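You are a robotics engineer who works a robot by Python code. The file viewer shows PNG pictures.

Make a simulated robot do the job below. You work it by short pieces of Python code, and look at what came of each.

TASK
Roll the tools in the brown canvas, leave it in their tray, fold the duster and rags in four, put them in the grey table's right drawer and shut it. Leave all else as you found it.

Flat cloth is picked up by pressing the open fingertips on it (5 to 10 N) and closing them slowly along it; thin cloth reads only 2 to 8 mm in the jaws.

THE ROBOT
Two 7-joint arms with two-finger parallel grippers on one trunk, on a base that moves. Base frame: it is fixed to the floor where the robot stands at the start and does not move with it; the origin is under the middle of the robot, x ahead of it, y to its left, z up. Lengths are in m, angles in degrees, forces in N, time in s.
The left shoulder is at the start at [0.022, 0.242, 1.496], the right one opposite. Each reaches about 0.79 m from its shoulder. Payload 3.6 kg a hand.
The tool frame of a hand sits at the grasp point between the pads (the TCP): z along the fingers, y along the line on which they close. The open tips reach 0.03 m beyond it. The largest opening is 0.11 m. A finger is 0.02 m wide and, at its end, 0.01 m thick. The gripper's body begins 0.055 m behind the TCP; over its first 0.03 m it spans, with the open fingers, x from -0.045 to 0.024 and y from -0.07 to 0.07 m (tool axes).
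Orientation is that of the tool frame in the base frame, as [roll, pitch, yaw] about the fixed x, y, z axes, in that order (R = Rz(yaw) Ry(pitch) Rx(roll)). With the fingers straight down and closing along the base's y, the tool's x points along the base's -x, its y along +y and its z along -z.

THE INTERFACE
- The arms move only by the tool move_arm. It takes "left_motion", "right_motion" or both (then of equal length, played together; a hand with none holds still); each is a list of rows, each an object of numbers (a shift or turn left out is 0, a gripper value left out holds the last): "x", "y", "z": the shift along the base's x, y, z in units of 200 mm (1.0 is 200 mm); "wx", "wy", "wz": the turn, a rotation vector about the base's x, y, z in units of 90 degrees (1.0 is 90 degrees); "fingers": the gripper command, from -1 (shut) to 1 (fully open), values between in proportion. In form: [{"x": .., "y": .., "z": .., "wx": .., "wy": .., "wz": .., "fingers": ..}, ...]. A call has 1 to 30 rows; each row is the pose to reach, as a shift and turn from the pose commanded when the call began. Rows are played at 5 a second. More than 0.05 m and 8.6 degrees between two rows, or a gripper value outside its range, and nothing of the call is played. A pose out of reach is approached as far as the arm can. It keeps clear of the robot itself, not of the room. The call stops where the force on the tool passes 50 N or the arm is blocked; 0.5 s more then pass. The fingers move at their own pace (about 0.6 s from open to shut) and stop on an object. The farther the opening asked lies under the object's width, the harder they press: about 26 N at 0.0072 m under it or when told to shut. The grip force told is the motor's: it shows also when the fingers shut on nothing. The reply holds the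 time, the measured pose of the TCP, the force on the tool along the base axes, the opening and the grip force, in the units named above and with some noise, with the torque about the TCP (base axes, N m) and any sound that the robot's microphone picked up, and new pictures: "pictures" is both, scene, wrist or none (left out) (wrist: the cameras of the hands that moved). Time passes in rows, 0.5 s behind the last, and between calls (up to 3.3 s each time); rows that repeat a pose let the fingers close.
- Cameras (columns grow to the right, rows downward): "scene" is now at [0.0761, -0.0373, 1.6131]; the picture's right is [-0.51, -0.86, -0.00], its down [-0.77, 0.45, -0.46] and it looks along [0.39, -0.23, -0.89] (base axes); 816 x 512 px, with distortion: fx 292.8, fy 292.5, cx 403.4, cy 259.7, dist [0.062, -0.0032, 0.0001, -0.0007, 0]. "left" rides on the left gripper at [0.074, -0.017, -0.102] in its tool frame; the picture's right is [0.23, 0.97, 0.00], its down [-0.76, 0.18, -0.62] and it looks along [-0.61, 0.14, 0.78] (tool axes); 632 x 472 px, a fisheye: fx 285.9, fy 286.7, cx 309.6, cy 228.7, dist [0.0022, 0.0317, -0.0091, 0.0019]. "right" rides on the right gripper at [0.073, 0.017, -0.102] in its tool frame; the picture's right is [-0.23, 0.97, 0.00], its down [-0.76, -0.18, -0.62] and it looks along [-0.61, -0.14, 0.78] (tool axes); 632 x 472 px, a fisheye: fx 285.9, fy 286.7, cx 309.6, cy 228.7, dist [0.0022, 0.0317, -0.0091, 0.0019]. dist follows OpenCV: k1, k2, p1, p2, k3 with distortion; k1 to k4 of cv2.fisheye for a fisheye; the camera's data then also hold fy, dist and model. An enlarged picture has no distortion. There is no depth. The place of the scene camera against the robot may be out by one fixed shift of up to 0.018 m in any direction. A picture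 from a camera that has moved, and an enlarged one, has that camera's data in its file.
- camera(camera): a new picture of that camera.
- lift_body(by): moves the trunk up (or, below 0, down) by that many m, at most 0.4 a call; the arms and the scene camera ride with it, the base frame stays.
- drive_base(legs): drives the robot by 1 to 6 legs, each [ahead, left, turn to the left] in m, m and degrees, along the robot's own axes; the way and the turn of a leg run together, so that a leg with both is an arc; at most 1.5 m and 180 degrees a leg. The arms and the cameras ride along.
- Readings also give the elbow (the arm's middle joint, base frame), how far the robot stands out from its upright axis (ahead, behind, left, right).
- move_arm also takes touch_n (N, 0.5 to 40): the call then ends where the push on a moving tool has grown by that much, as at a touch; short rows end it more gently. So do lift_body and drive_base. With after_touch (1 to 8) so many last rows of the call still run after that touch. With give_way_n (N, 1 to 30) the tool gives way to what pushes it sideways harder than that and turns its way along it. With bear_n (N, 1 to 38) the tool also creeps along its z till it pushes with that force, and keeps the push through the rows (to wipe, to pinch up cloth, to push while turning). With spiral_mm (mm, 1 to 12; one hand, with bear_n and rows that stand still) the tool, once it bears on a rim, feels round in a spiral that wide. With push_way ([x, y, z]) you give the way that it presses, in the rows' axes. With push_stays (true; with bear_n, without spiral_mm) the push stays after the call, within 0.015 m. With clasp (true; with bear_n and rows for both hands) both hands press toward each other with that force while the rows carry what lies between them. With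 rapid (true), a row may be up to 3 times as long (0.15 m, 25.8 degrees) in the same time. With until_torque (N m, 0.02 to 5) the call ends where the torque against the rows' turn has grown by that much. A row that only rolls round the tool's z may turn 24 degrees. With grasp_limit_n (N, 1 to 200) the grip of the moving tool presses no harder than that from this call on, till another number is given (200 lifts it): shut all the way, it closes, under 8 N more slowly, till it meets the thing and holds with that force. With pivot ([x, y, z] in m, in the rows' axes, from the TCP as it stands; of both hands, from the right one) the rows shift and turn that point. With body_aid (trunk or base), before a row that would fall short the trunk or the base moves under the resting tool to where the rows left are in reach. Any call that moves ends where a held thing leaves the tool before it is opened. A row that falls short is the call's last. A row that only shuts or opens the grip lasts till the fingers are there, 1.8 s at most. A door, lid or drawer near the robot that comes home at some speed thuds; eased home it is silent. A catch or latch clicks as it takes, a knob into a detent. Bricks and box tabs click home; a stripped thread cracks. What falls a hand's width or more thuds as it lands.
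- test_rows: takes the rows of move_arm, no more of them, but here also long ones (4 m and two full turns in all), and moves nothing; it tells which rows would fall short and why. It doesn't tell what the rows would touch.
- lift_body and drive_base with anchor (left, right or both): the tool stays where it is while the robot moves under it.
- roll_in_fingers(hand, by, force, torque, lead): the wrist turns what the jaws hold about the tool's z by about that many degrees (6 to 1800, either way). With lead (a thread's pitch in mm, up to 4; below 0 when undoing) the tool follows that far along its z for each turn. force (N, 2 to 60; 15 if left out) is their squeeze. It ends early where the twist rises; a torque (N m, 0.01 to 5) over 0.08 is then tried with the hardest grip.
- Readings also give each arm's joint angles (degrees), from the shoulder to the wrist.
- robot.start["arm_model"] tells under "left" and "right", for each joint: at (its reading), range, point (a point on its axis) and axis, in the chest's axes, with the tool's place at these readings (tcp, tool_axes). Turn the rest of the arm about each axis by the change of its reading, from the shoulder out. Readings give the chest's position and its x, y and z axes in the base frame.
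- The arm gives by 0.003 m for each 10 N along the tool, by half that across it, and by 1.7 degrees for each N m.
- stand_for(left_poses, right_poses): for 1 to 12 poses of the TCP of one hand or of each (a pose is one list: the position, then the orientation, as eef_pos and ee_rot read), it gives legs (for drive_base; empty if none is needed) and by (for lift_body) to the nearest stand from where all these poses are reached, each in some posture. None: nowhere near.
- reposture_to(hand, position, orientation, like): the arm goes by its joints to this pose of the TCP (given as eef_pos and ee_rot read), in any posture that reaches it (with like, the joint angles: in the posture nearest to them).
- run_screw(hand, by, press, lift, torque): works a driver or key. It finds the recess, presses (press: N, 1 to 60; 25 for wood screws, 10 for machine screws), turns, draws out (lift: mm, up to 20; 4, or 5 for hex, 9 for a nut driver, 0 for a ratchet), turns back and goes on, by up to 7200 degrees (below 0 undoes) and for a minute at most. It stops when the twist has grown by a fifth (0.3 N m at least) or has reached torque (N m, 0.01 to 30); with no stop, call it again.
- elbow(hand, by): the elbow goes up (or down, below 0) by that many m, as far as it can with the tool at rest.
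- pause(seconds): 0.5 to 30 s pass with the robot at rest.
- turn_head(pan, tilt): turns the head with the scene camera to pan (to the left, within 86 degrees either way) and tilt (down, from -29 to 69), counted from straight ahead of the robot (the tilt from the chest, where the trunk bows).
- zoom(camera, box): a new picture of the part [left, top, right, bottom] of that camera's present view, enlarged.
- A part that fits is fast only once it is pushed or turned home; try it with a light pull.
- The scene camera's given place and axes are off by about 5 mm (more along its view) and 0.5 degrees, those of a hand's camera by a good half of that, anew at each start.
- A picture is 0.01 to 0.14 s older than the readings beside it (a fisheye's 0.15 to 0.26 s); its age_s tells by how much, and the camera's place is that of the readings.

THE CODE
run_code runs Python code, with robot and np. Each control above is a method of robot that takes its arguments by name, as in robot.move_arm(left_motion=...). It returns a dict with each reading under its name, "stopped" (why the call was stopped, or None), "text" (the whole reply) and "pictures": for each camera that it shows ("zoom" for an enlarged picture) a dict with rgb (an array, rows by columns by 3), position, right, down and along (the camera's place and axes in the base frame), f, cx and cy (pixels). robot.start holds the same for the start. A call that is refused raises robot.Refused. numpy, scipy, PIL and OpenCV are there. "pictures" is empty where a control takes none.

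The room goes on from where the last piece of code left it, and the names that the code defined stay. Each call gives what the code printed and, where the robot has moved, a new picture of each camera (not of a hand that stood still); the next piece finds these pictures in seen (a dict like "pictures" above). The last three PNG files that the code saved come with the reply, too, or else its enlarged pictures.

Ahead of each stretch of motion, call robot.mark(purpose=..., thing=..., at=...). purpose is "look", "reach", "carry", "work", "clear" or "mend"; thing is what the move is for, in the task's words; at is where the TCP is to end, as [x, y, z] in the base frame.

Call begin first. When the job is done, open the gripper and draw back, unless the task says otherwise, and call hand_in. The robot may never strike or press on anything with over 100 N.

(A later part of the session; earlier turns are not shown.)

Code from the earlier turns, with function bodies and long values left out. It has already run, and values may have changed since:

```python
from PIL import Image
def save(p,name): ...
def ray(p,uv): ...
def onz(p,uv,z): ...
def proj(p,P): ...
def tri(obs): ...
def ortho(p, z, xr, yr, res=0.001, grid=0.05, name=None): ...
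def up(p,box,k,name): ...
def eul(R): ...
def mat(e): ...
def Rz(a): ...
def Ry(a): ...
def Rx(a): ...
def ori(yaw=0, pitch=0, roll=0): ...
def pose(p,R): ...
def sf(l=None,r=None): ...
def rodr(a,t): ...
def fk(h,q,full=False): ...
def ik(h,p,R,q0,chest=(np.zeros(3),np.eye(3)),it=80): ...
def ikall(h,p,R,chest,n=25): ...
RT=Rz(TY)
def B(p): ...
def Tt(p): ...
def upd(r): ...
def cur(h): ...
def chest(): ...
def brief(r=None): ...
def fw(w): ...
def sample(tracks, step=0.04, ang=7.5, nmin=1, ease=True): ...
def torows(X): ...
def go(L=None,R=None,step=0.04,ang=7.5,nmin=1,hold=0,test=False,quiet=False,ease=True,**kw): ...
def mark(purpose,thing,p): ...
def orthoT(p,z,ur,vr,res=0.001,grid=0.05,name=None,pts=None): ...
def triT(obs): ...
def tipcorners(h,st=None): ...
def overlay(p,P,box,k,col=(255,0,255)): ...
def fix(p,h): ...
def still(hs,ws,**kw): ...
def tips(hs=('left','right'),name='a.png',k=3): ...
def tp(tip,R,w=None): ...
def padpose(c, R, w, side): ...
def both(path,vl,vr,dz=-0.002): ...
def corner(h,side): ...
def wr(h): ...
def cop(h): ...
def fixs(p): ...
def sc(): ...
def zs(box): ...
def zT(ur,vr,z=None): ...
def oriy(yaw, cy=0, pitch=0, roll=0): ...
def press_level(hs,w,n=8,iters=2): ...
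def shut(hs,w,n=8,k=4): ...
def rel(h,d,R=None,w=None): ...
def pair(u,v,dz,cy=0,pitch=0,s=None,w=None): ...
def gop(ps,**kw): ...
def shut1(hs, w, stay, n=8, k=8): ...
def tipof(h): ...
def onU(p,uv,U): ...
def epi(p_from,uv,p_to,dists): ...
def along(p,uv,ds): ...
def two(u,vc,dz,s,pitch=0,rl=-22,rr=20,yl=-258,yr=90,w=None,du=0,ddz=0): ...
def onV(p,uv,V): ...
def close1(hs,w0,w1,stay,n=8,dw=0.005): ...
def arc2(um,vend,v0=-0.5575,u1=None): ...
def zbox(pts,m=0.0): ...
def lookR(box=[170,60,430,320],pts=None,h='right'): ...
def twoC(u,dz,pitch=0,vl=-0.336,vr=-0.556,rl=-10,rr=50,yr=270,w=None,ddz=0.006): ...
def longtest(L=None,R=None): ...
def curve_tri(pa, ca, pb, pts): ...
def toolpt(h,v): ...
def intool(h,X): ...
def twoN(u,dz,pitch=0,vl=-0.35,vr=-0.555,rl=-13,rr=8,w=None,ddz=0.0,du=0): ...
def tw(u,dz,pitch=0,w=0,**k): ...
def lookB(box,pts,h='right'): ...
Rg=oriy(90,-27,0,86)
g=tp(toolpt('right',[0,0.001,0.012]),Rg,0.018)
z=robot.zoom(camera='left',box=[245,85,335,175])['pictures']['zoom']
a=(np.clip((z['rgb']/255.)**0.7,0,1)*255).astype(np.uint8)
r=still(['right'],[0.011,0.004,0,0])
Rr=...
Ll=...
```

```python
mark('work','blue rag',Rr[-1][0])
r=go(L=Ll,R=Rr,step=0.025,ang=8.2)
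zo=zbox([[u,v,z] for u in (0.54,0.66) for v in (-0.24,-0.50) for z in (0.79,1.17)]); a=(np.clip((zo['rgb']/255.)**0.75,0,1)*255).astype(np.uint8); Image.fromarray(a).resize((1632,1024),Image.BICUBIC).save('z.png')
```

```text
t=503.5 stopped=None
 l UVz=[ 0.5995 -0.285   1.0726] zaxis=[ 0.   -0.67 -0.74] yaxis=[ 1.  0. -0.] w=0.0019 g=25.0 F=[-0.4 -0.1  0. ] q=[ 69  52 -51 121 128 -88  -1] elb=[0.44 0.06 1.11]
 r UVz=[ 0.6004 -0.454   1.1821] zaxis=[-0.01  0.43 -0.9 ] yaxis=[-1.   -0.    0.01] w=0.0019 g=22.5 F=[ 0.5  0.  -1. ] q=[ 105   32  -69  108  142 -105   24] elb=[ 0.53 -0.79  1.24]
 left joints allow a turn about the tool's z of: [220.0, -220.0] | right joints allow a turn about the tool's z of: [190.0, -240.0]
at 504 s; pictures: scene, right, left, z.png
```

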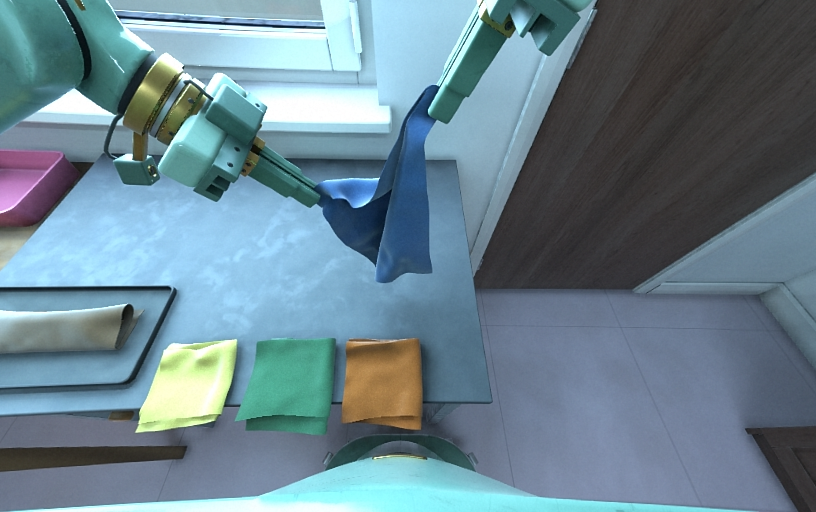

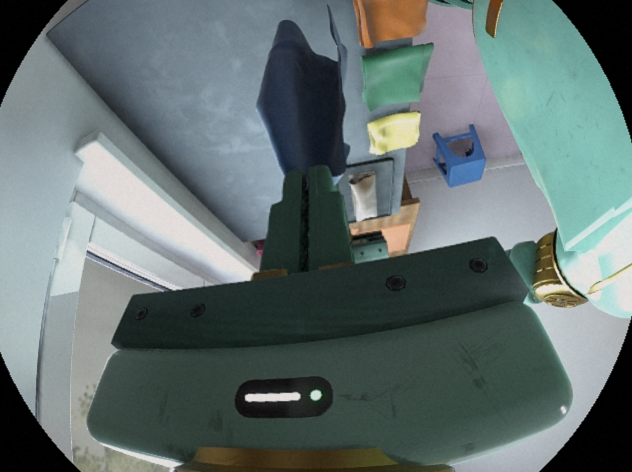

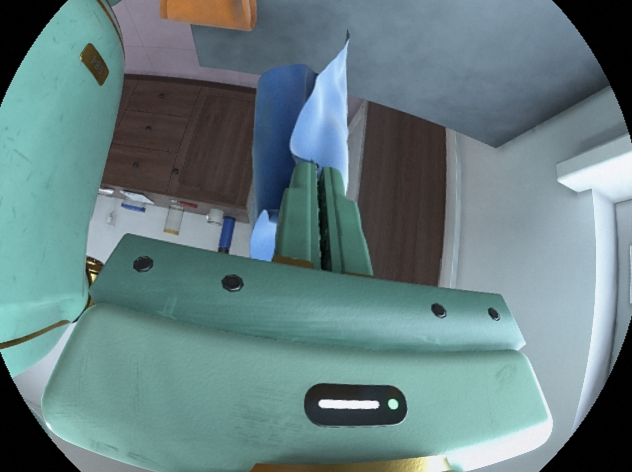

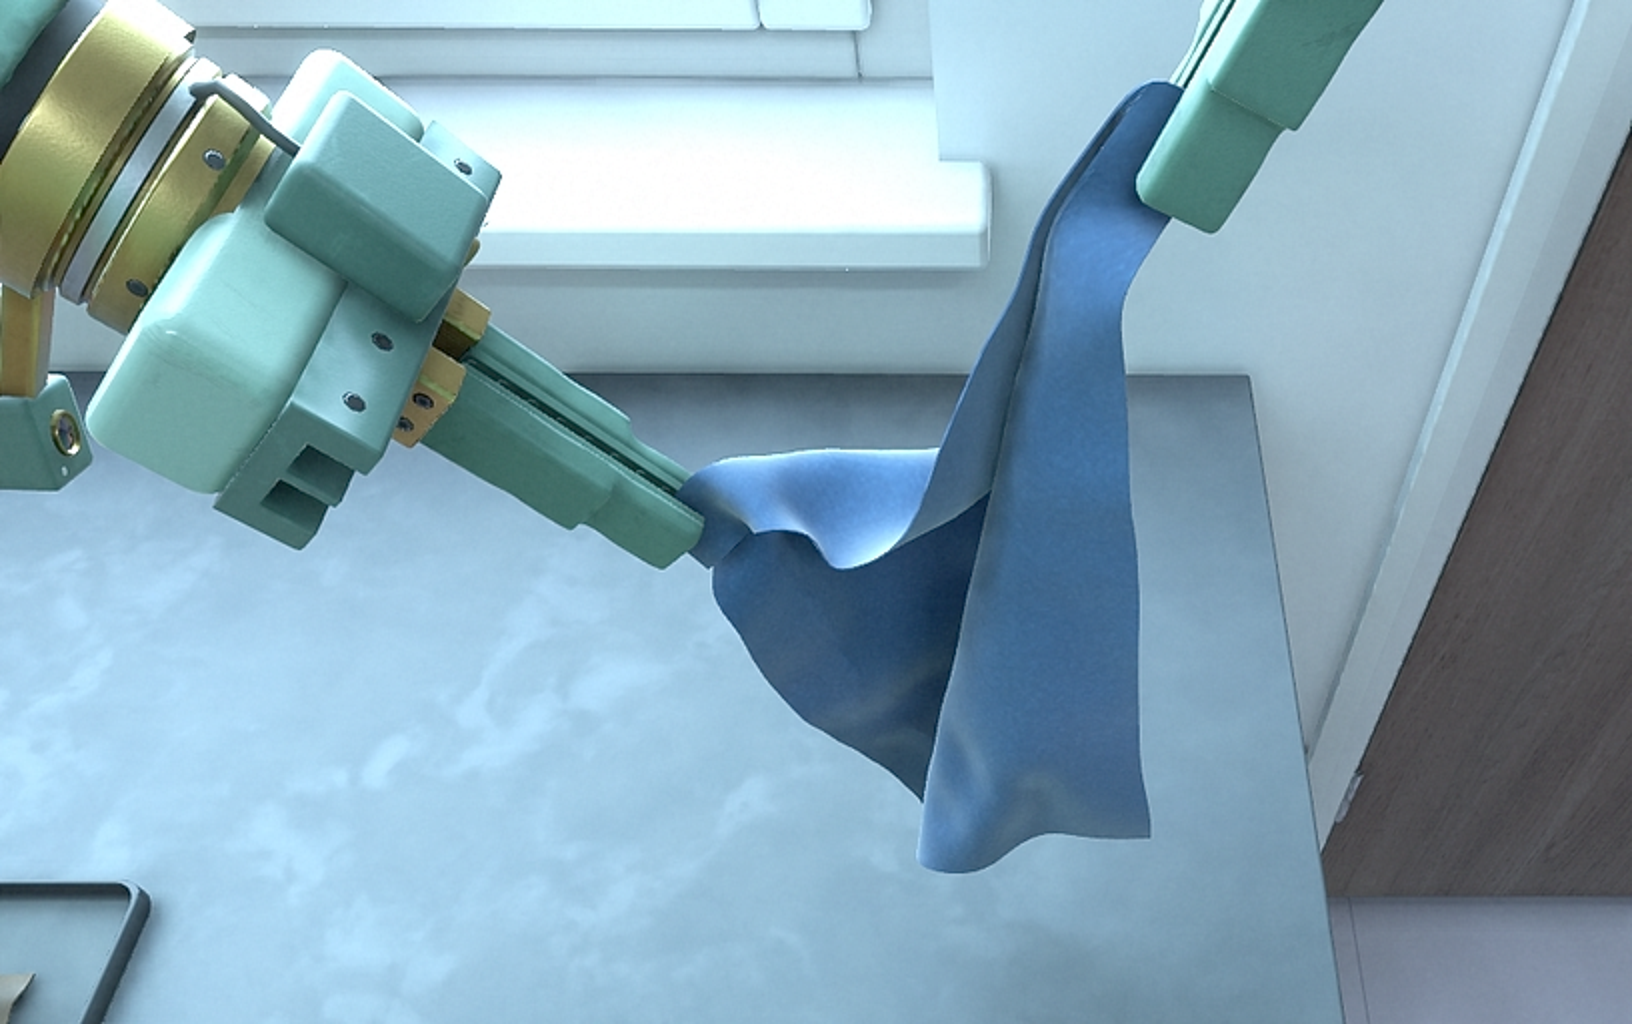

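```python
Rg=oriy(-90,12,0,-76); d=(RT.T@Rg)[:,2]
W=[tp([0.61,-0.345,0.995],oriy(-90,6,0,-60),0),tp([0.622,-0.385,0.96],Rg,0)]
W2=[tp(np.array([0.622,-0.385,0.96])-0.003*d,Rg,0.012),tp(np.array([0.622,-0.385,0.96])-0.012*d,Rg,0.03),tp(np.array([0.622,-0.385,0.96])-0.065*d,Rg,0.028)]
t=go(L=W+W2,test=True)
if 'every row' in t['text']:
    mark('carry','blue rag',W[-1][0])
    r=go(L=W,step=0.02,quiet=True)
    mark('clear','blue rag',W2[-1][0])
    r=go(L=W2,step=0.012)
    zr,zo=lookB([200,60,420,280],[[u,v,z] for u in (0.56,0.68) for v in (-0.30,-0.50) for z in (0.86,1.1)],'left')
```

```text
9 rows: every row is in reach
t=510.6 stopped=None
 l UVz=[ 0.6026 -0.2953  0.9827] zaxis=[ 0.2  -0.95 -0.24] yaxis=[0.98 0.21 0.  ] w=0.0274 g=0.1 F=[-0.7  0.   0.4] q=[ 24  49 -31 119 121 -50 -45] elb=[0.33 0.06 1.  ]
 r UVz=[ 0.6001 -0.4537  1.1822] zaxis=[-0.01  0.43 -0.9 ] yaxis=[-1.   -0.    0.01] w=0.0019 g=22.5 F=[ 0.3  0.1 -1.2] q=[ 105   32  -69  108  142 -105   24] elb=[ 0.53 -0.79  1.24]
 left joints allow a turn about the tool's z of: [140.0, -260.0]
at 511 s; pictures: scene, left, z.png, zr.png
```

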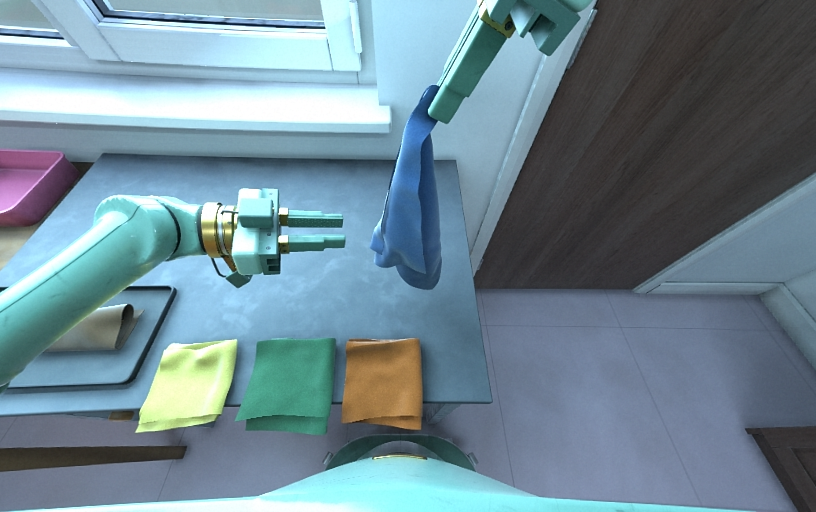

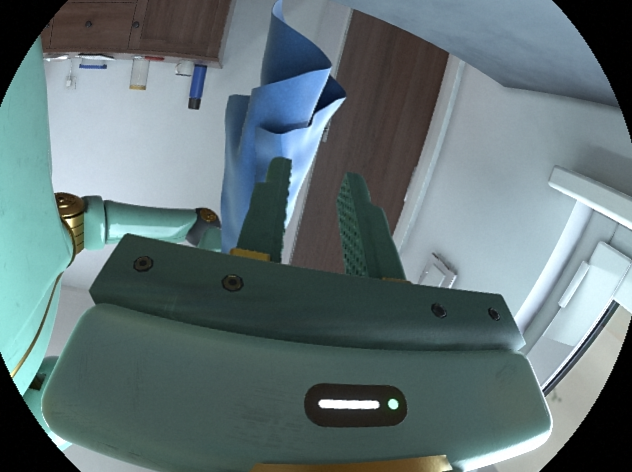

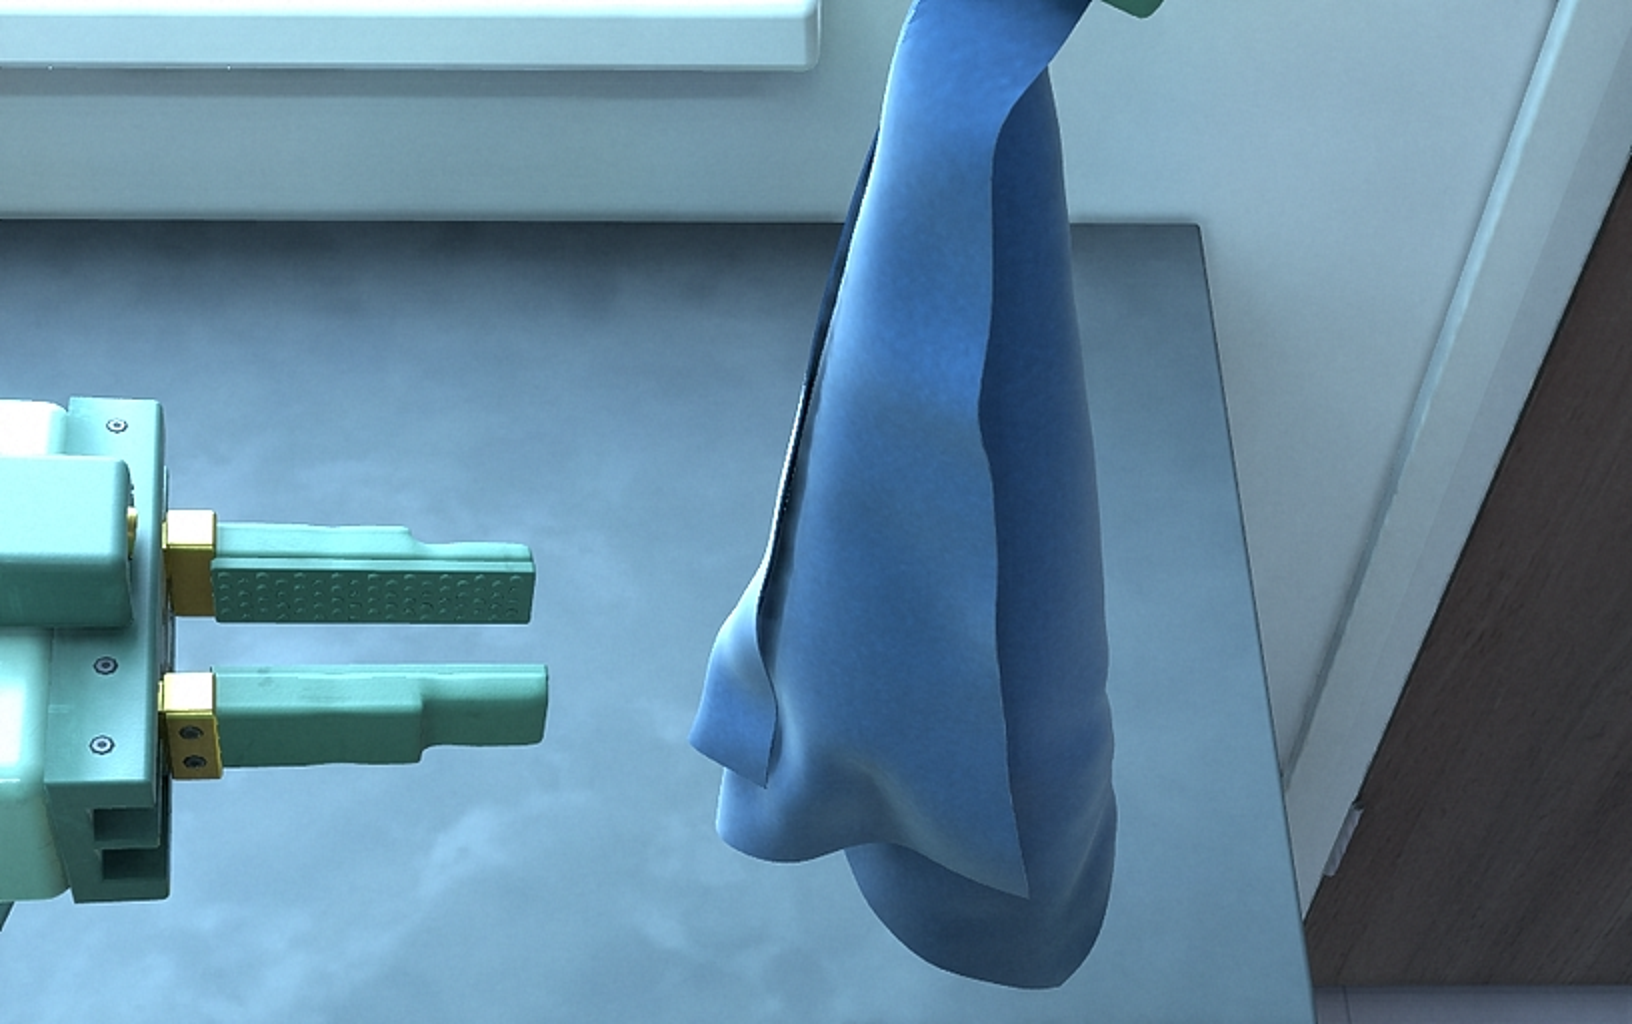

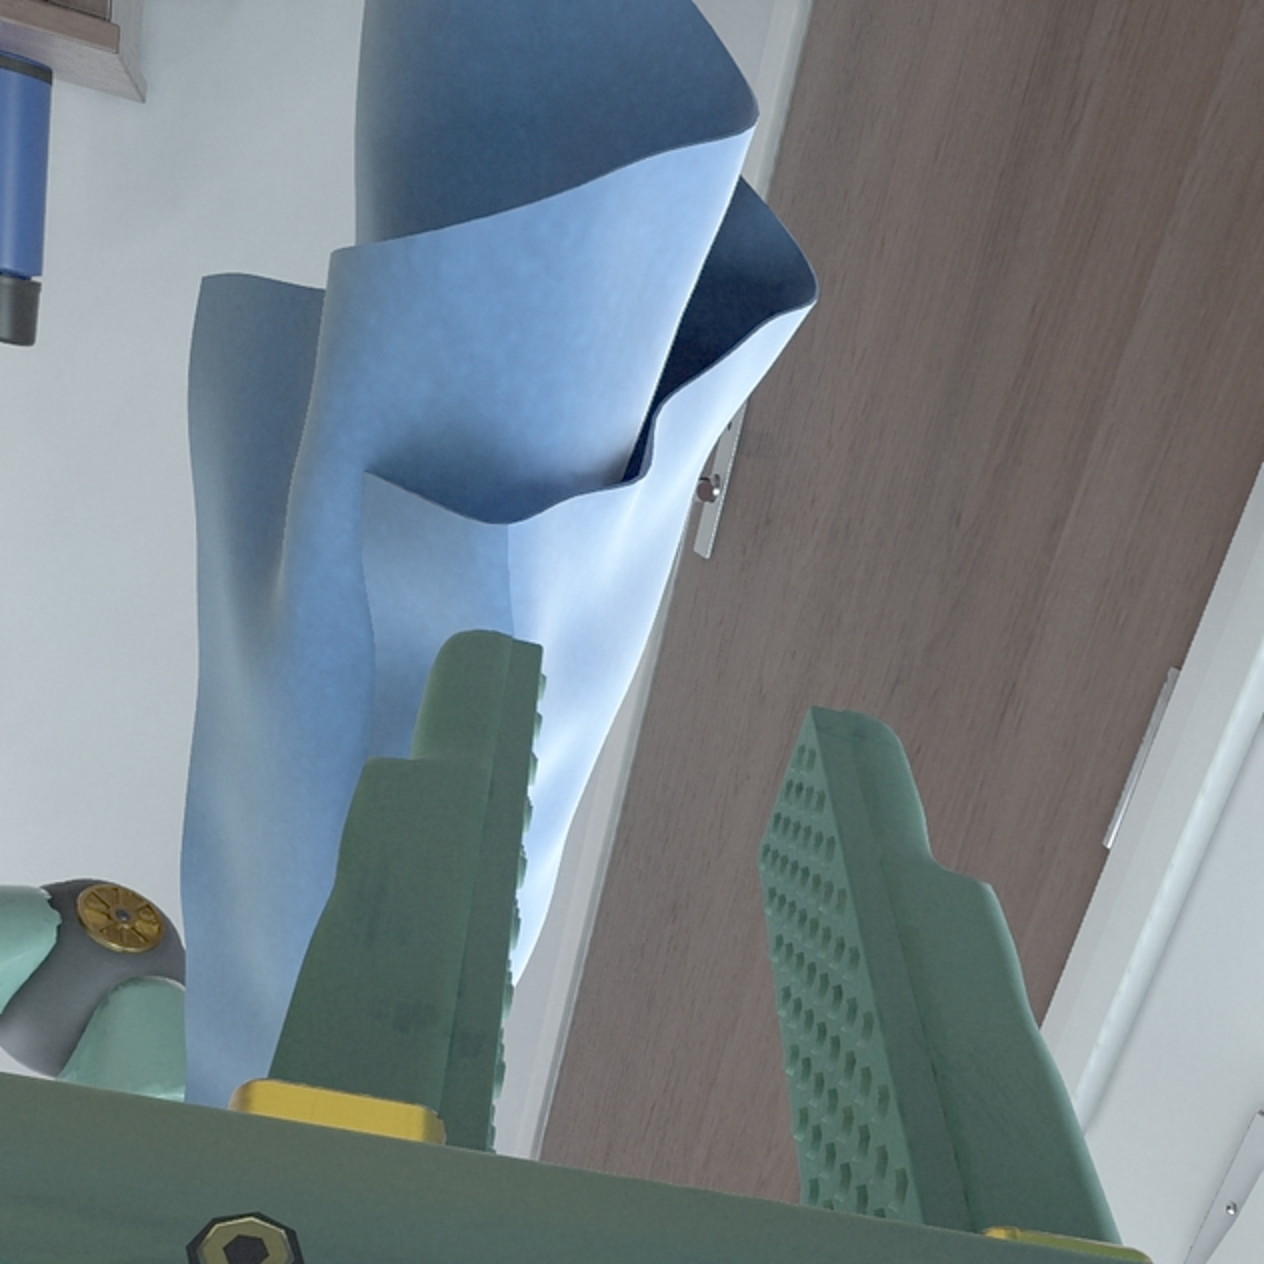

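```python
z=robot.zoom(camera='right',box=[200,0,400,200])['pictures']['zoom']; zq=fix(z,'right'); a=(np.clip((z['rgb']/255.)**0.6,0,1)*255).astype(np.uint8); Image.fromarray(a).resize((1264,1264),Image.BICUBIC).save('zq.png')
zr,zo=lookB([210,70,360,220],[[u,v,z] for u in (0.56,0.65) for v in (-0.34,-0.46) for z in (0.90,1.02)],'left')
```

```text
at 514 s; pictures: zq.png, z.png, zr.png
```

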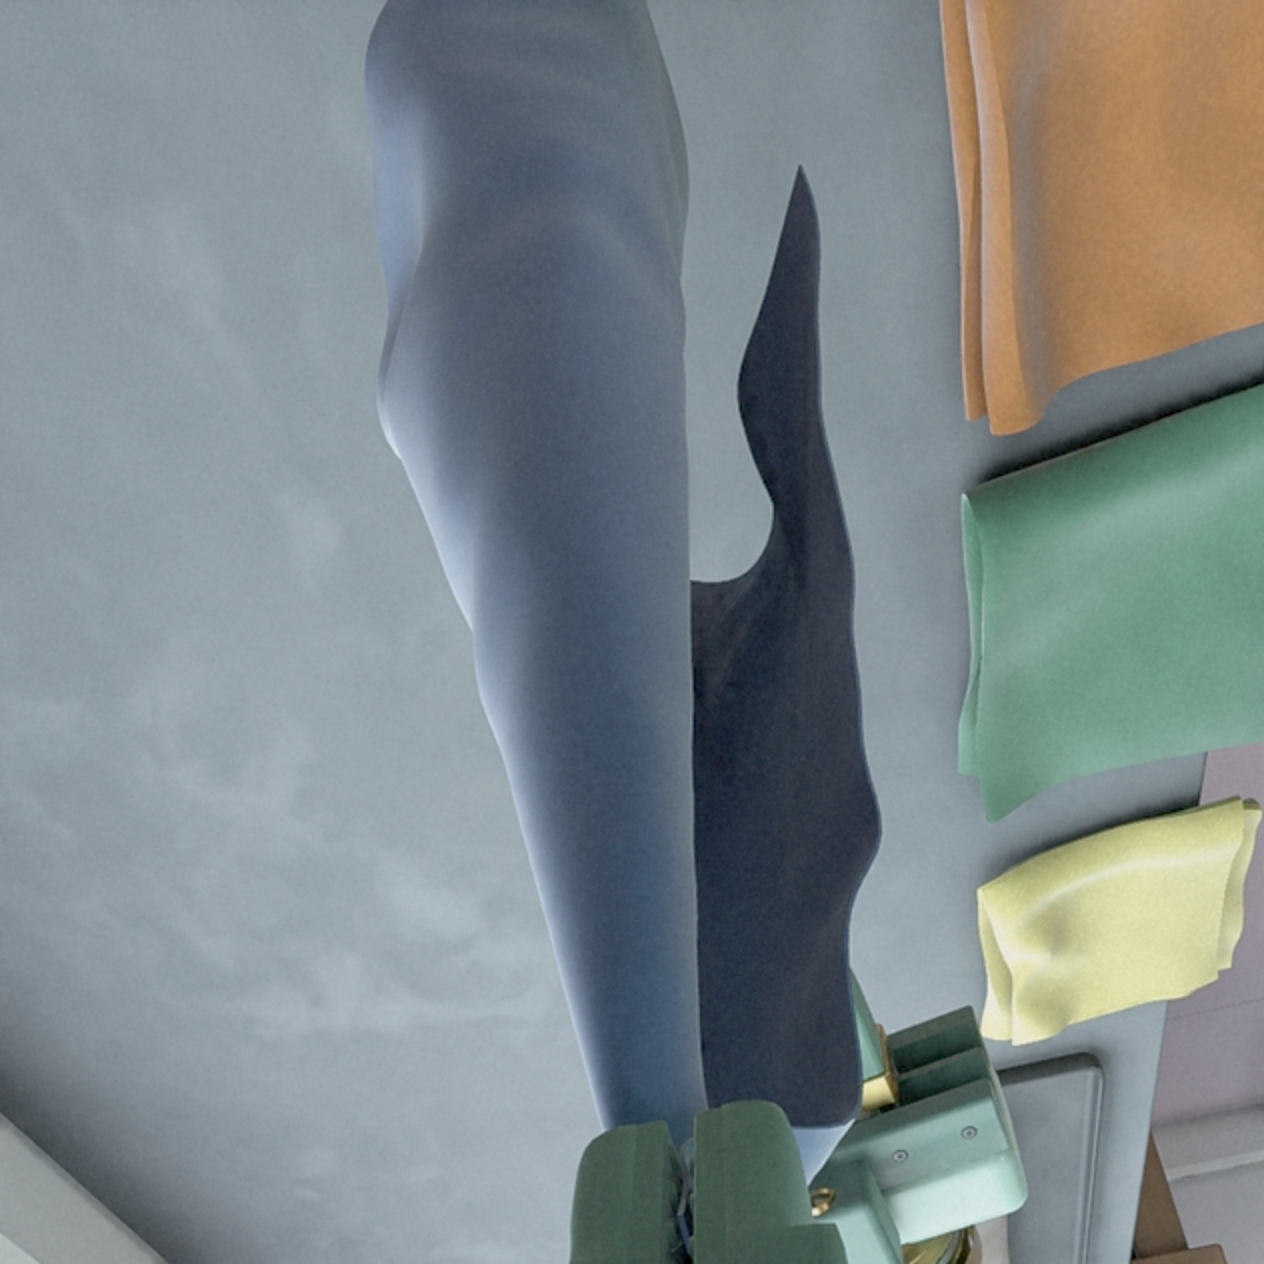

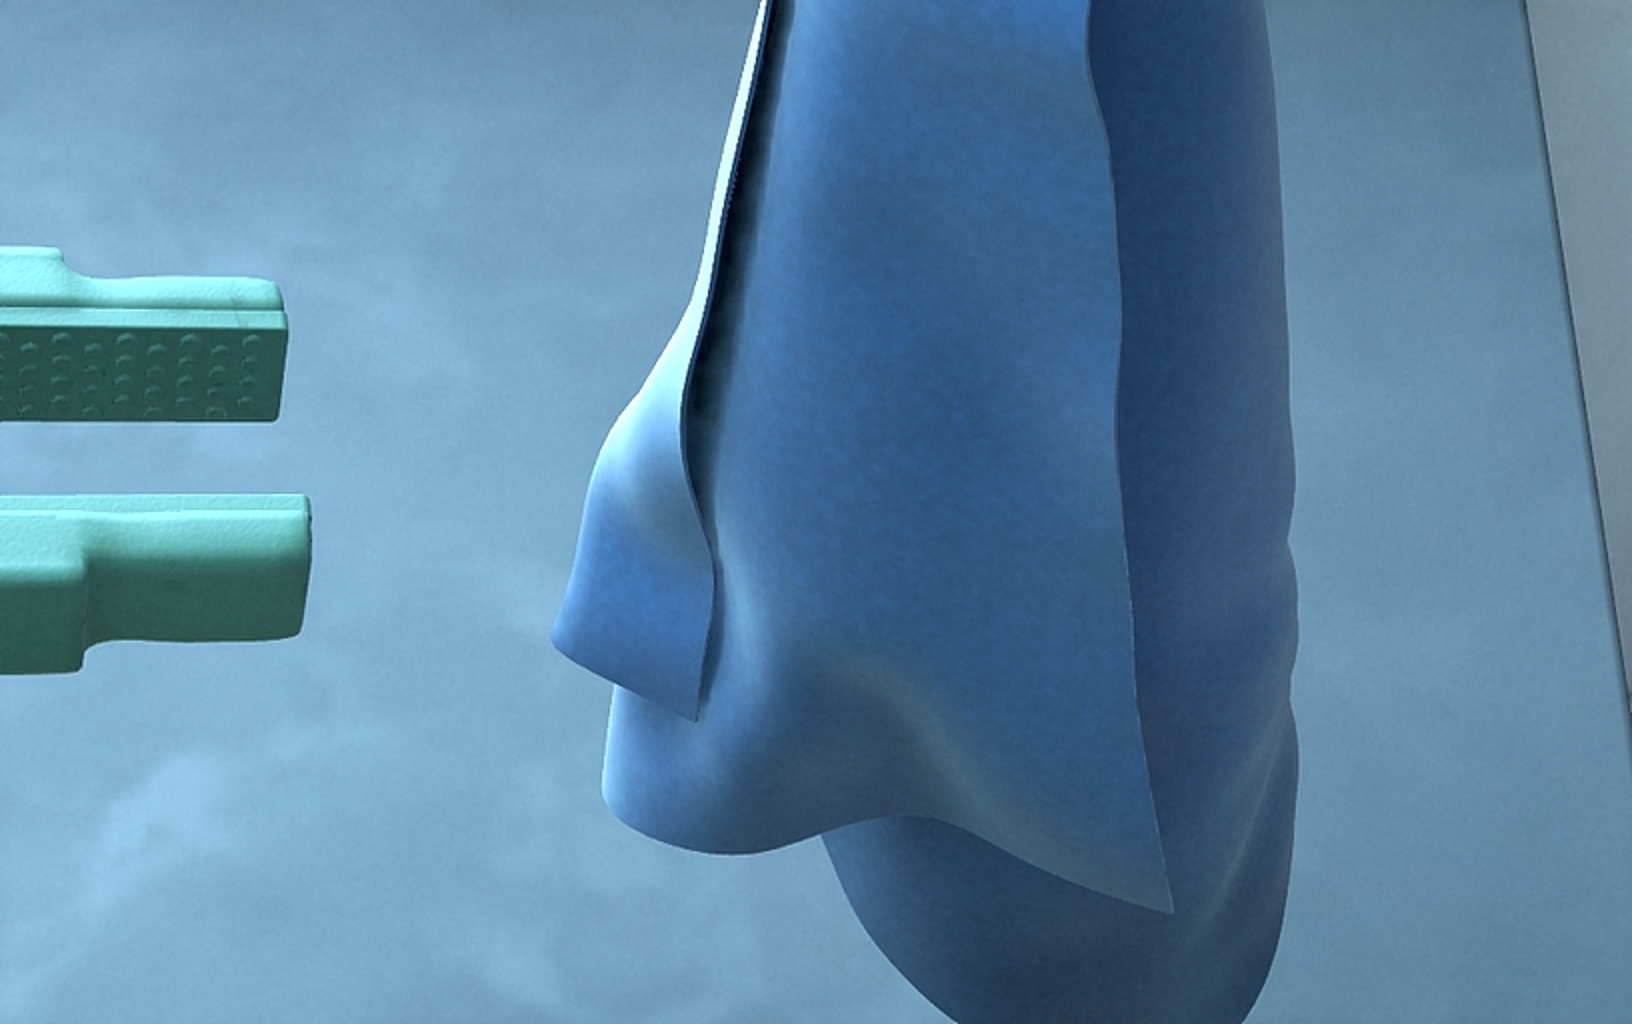

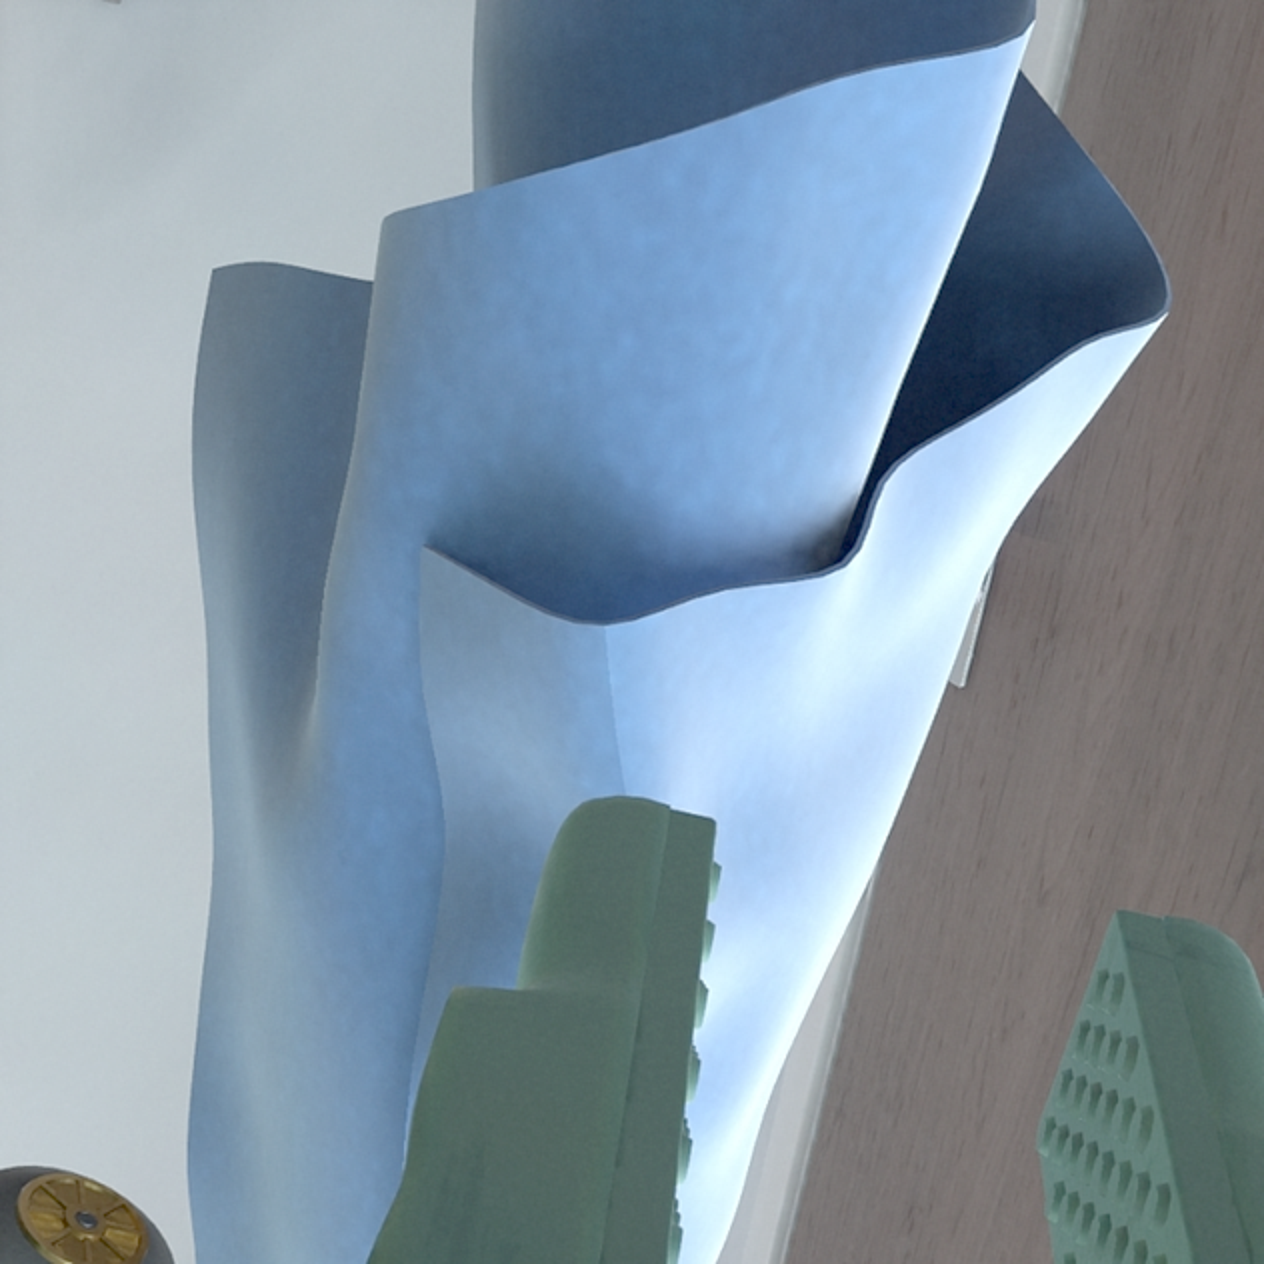

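```python
W=[tp([0.60,-0.47,1.16],ori(90,-3,-18),0)]
t=go(R=W,test=True,ang=5)
if 'every row' in t['text']:
    mark('work','blue rag',W[-1][0])
    r=go(R=W,ang=5,hold=2)
    zr,zo=lookB([200,50,420,270],[[u,v,z] for u in (0.54,0.68) for v in (-0.33,-0.55) for z in (0.86,1.15)],'left')
```

```text
10 rows: every row is in reach
t=517.7 stopped=None
 l UVz=[ 0.6028 -0.2958  0.9826] zaxis=[ 0.2  -0.95 -0.24] yaxis=[0.98 0.21 0.  ] w=0.0274 g=0.0 F=[-0.9 -0.3  0.3] q=[ 24  49 -31 119 121 -50 -45] elb=[0.33 0.06 1.  ]
 r UVz=[ 0.5991 -0.46    1.1887] zaxis=[ 0.05 -0.31 -0.95] yaxis=[-1.   -0.   -0.06] w=0.0019 g=22.6 F=[-0.5 -0.6  0.3] q=[ 139   10 -106   94  164 -122   28] elb=[ 0.5  -0.68  1.39]
 right joints allow a turn about the tool's z of: [0.0, 0.0]
at 519 s; pictures: scene, right, z.png, zr.png
```

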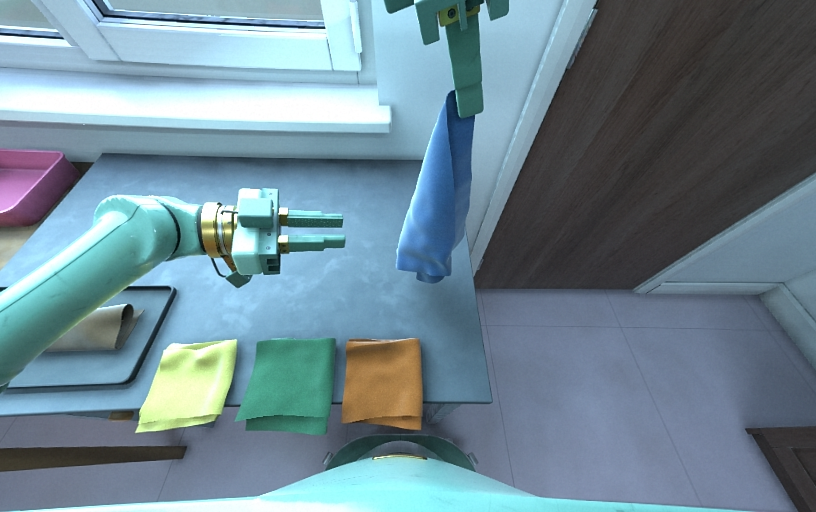

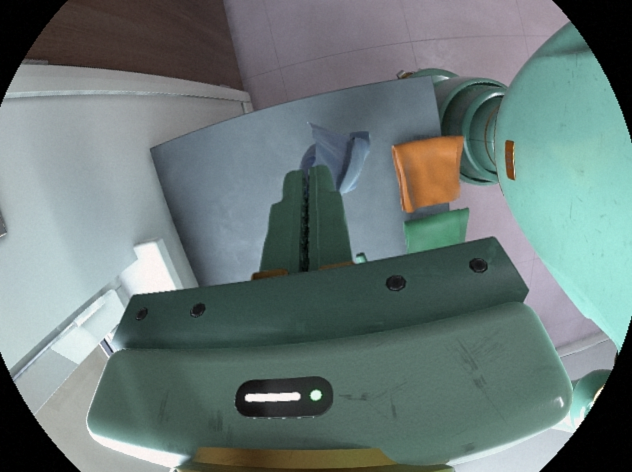

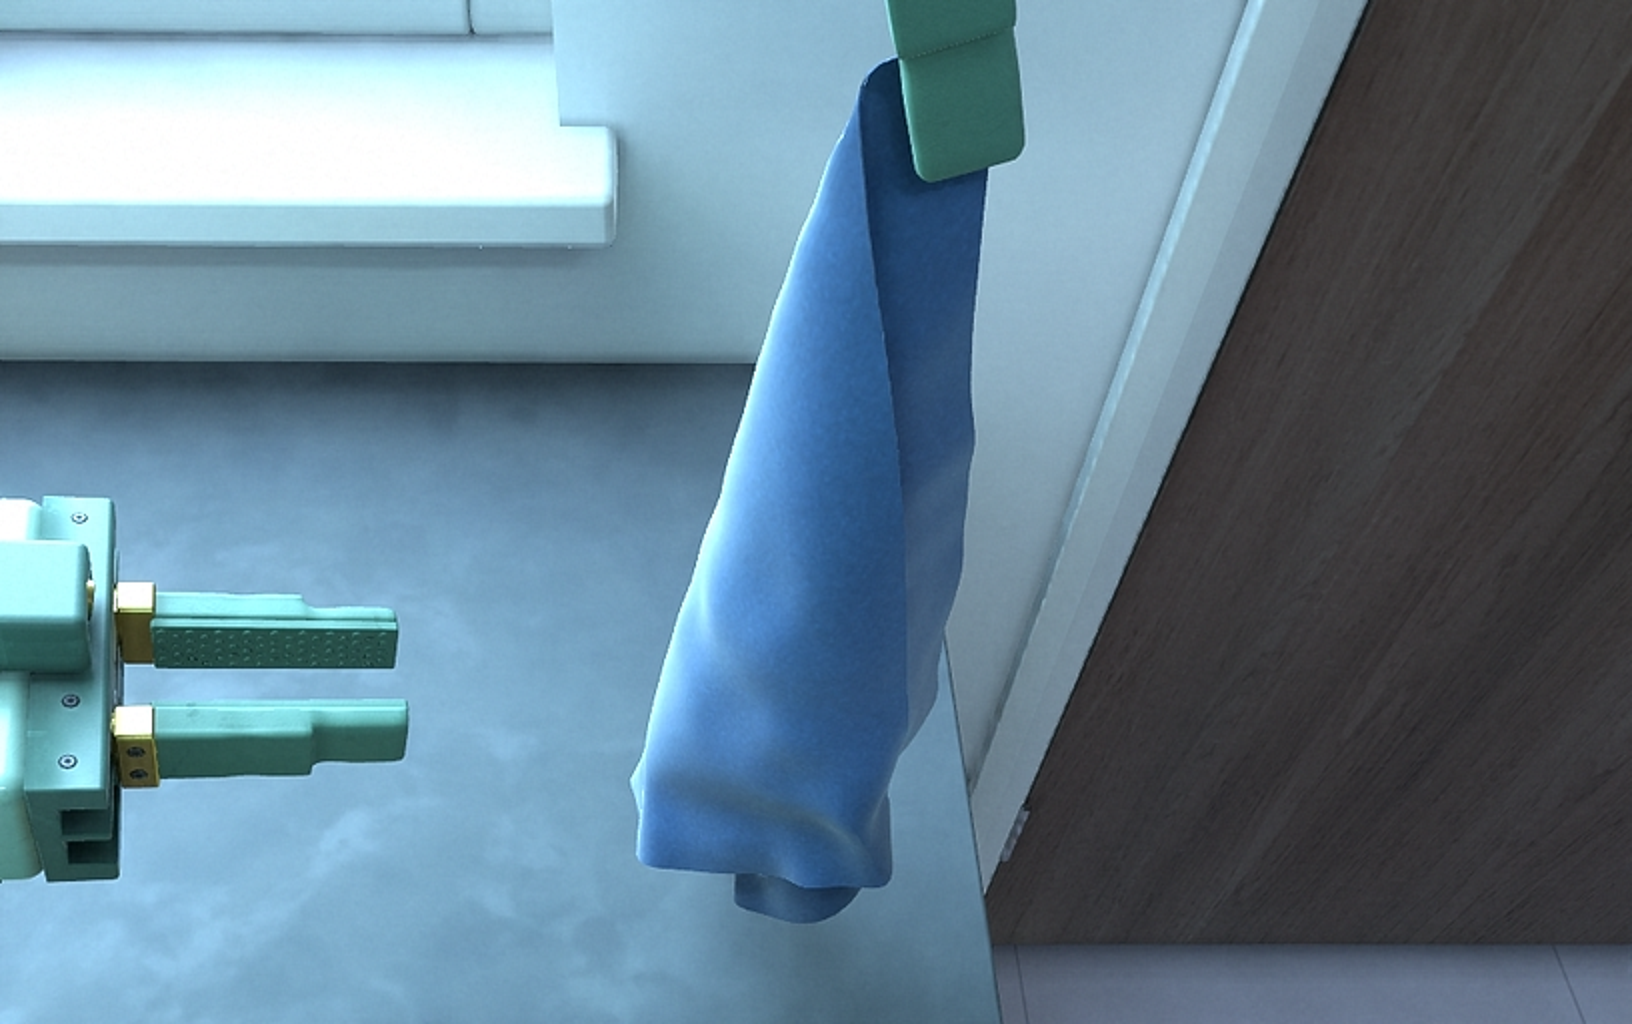

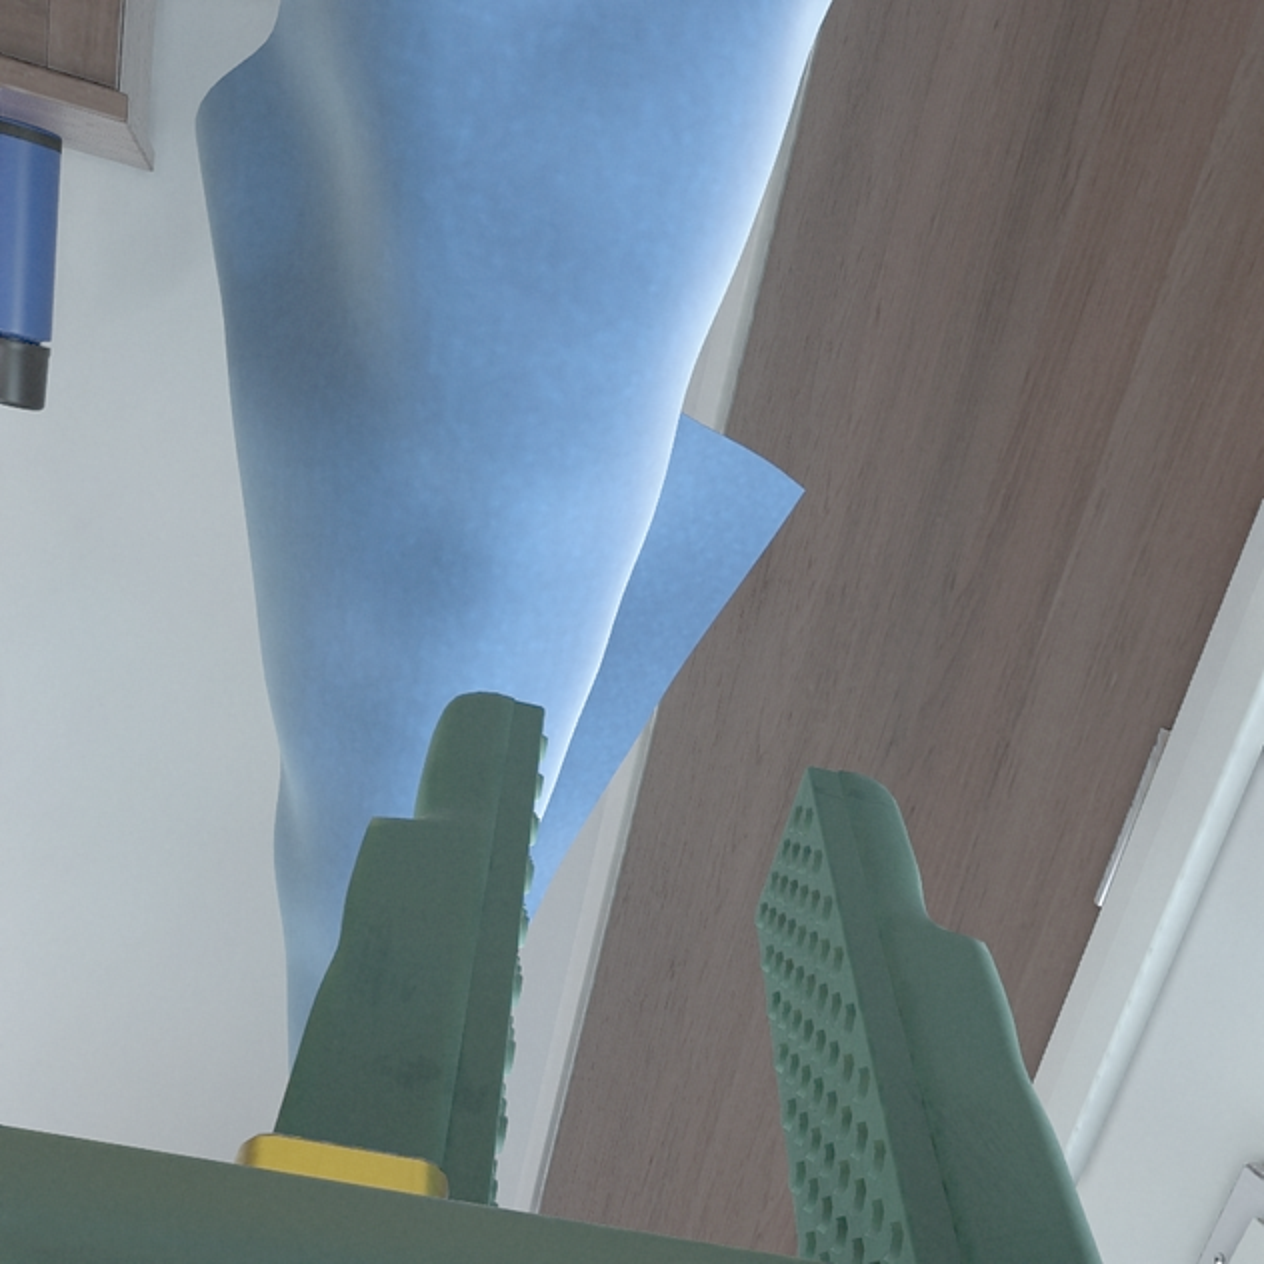

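```python
z=robot.zoom(camera='right',box=[265,95,405,235])['pictures']['zoom']; zq=fix(z,'right'); a=(np.clip((z['rgb']/255.)**0.6,0,1)*255).astype(np.uint8); Image.fromarray(a).resize((1264,1264),Image.BICUBIC).save('zq.png')
zr,zo=lookB([190,0,420,230],[[u,v,z] for u in (0.53,0.65) for v in (-0.38,-0.54) for z in (0.84,1.05)],'left')
```

```text
at 523 s; pictures: zq.png, z.png, zr.png
```

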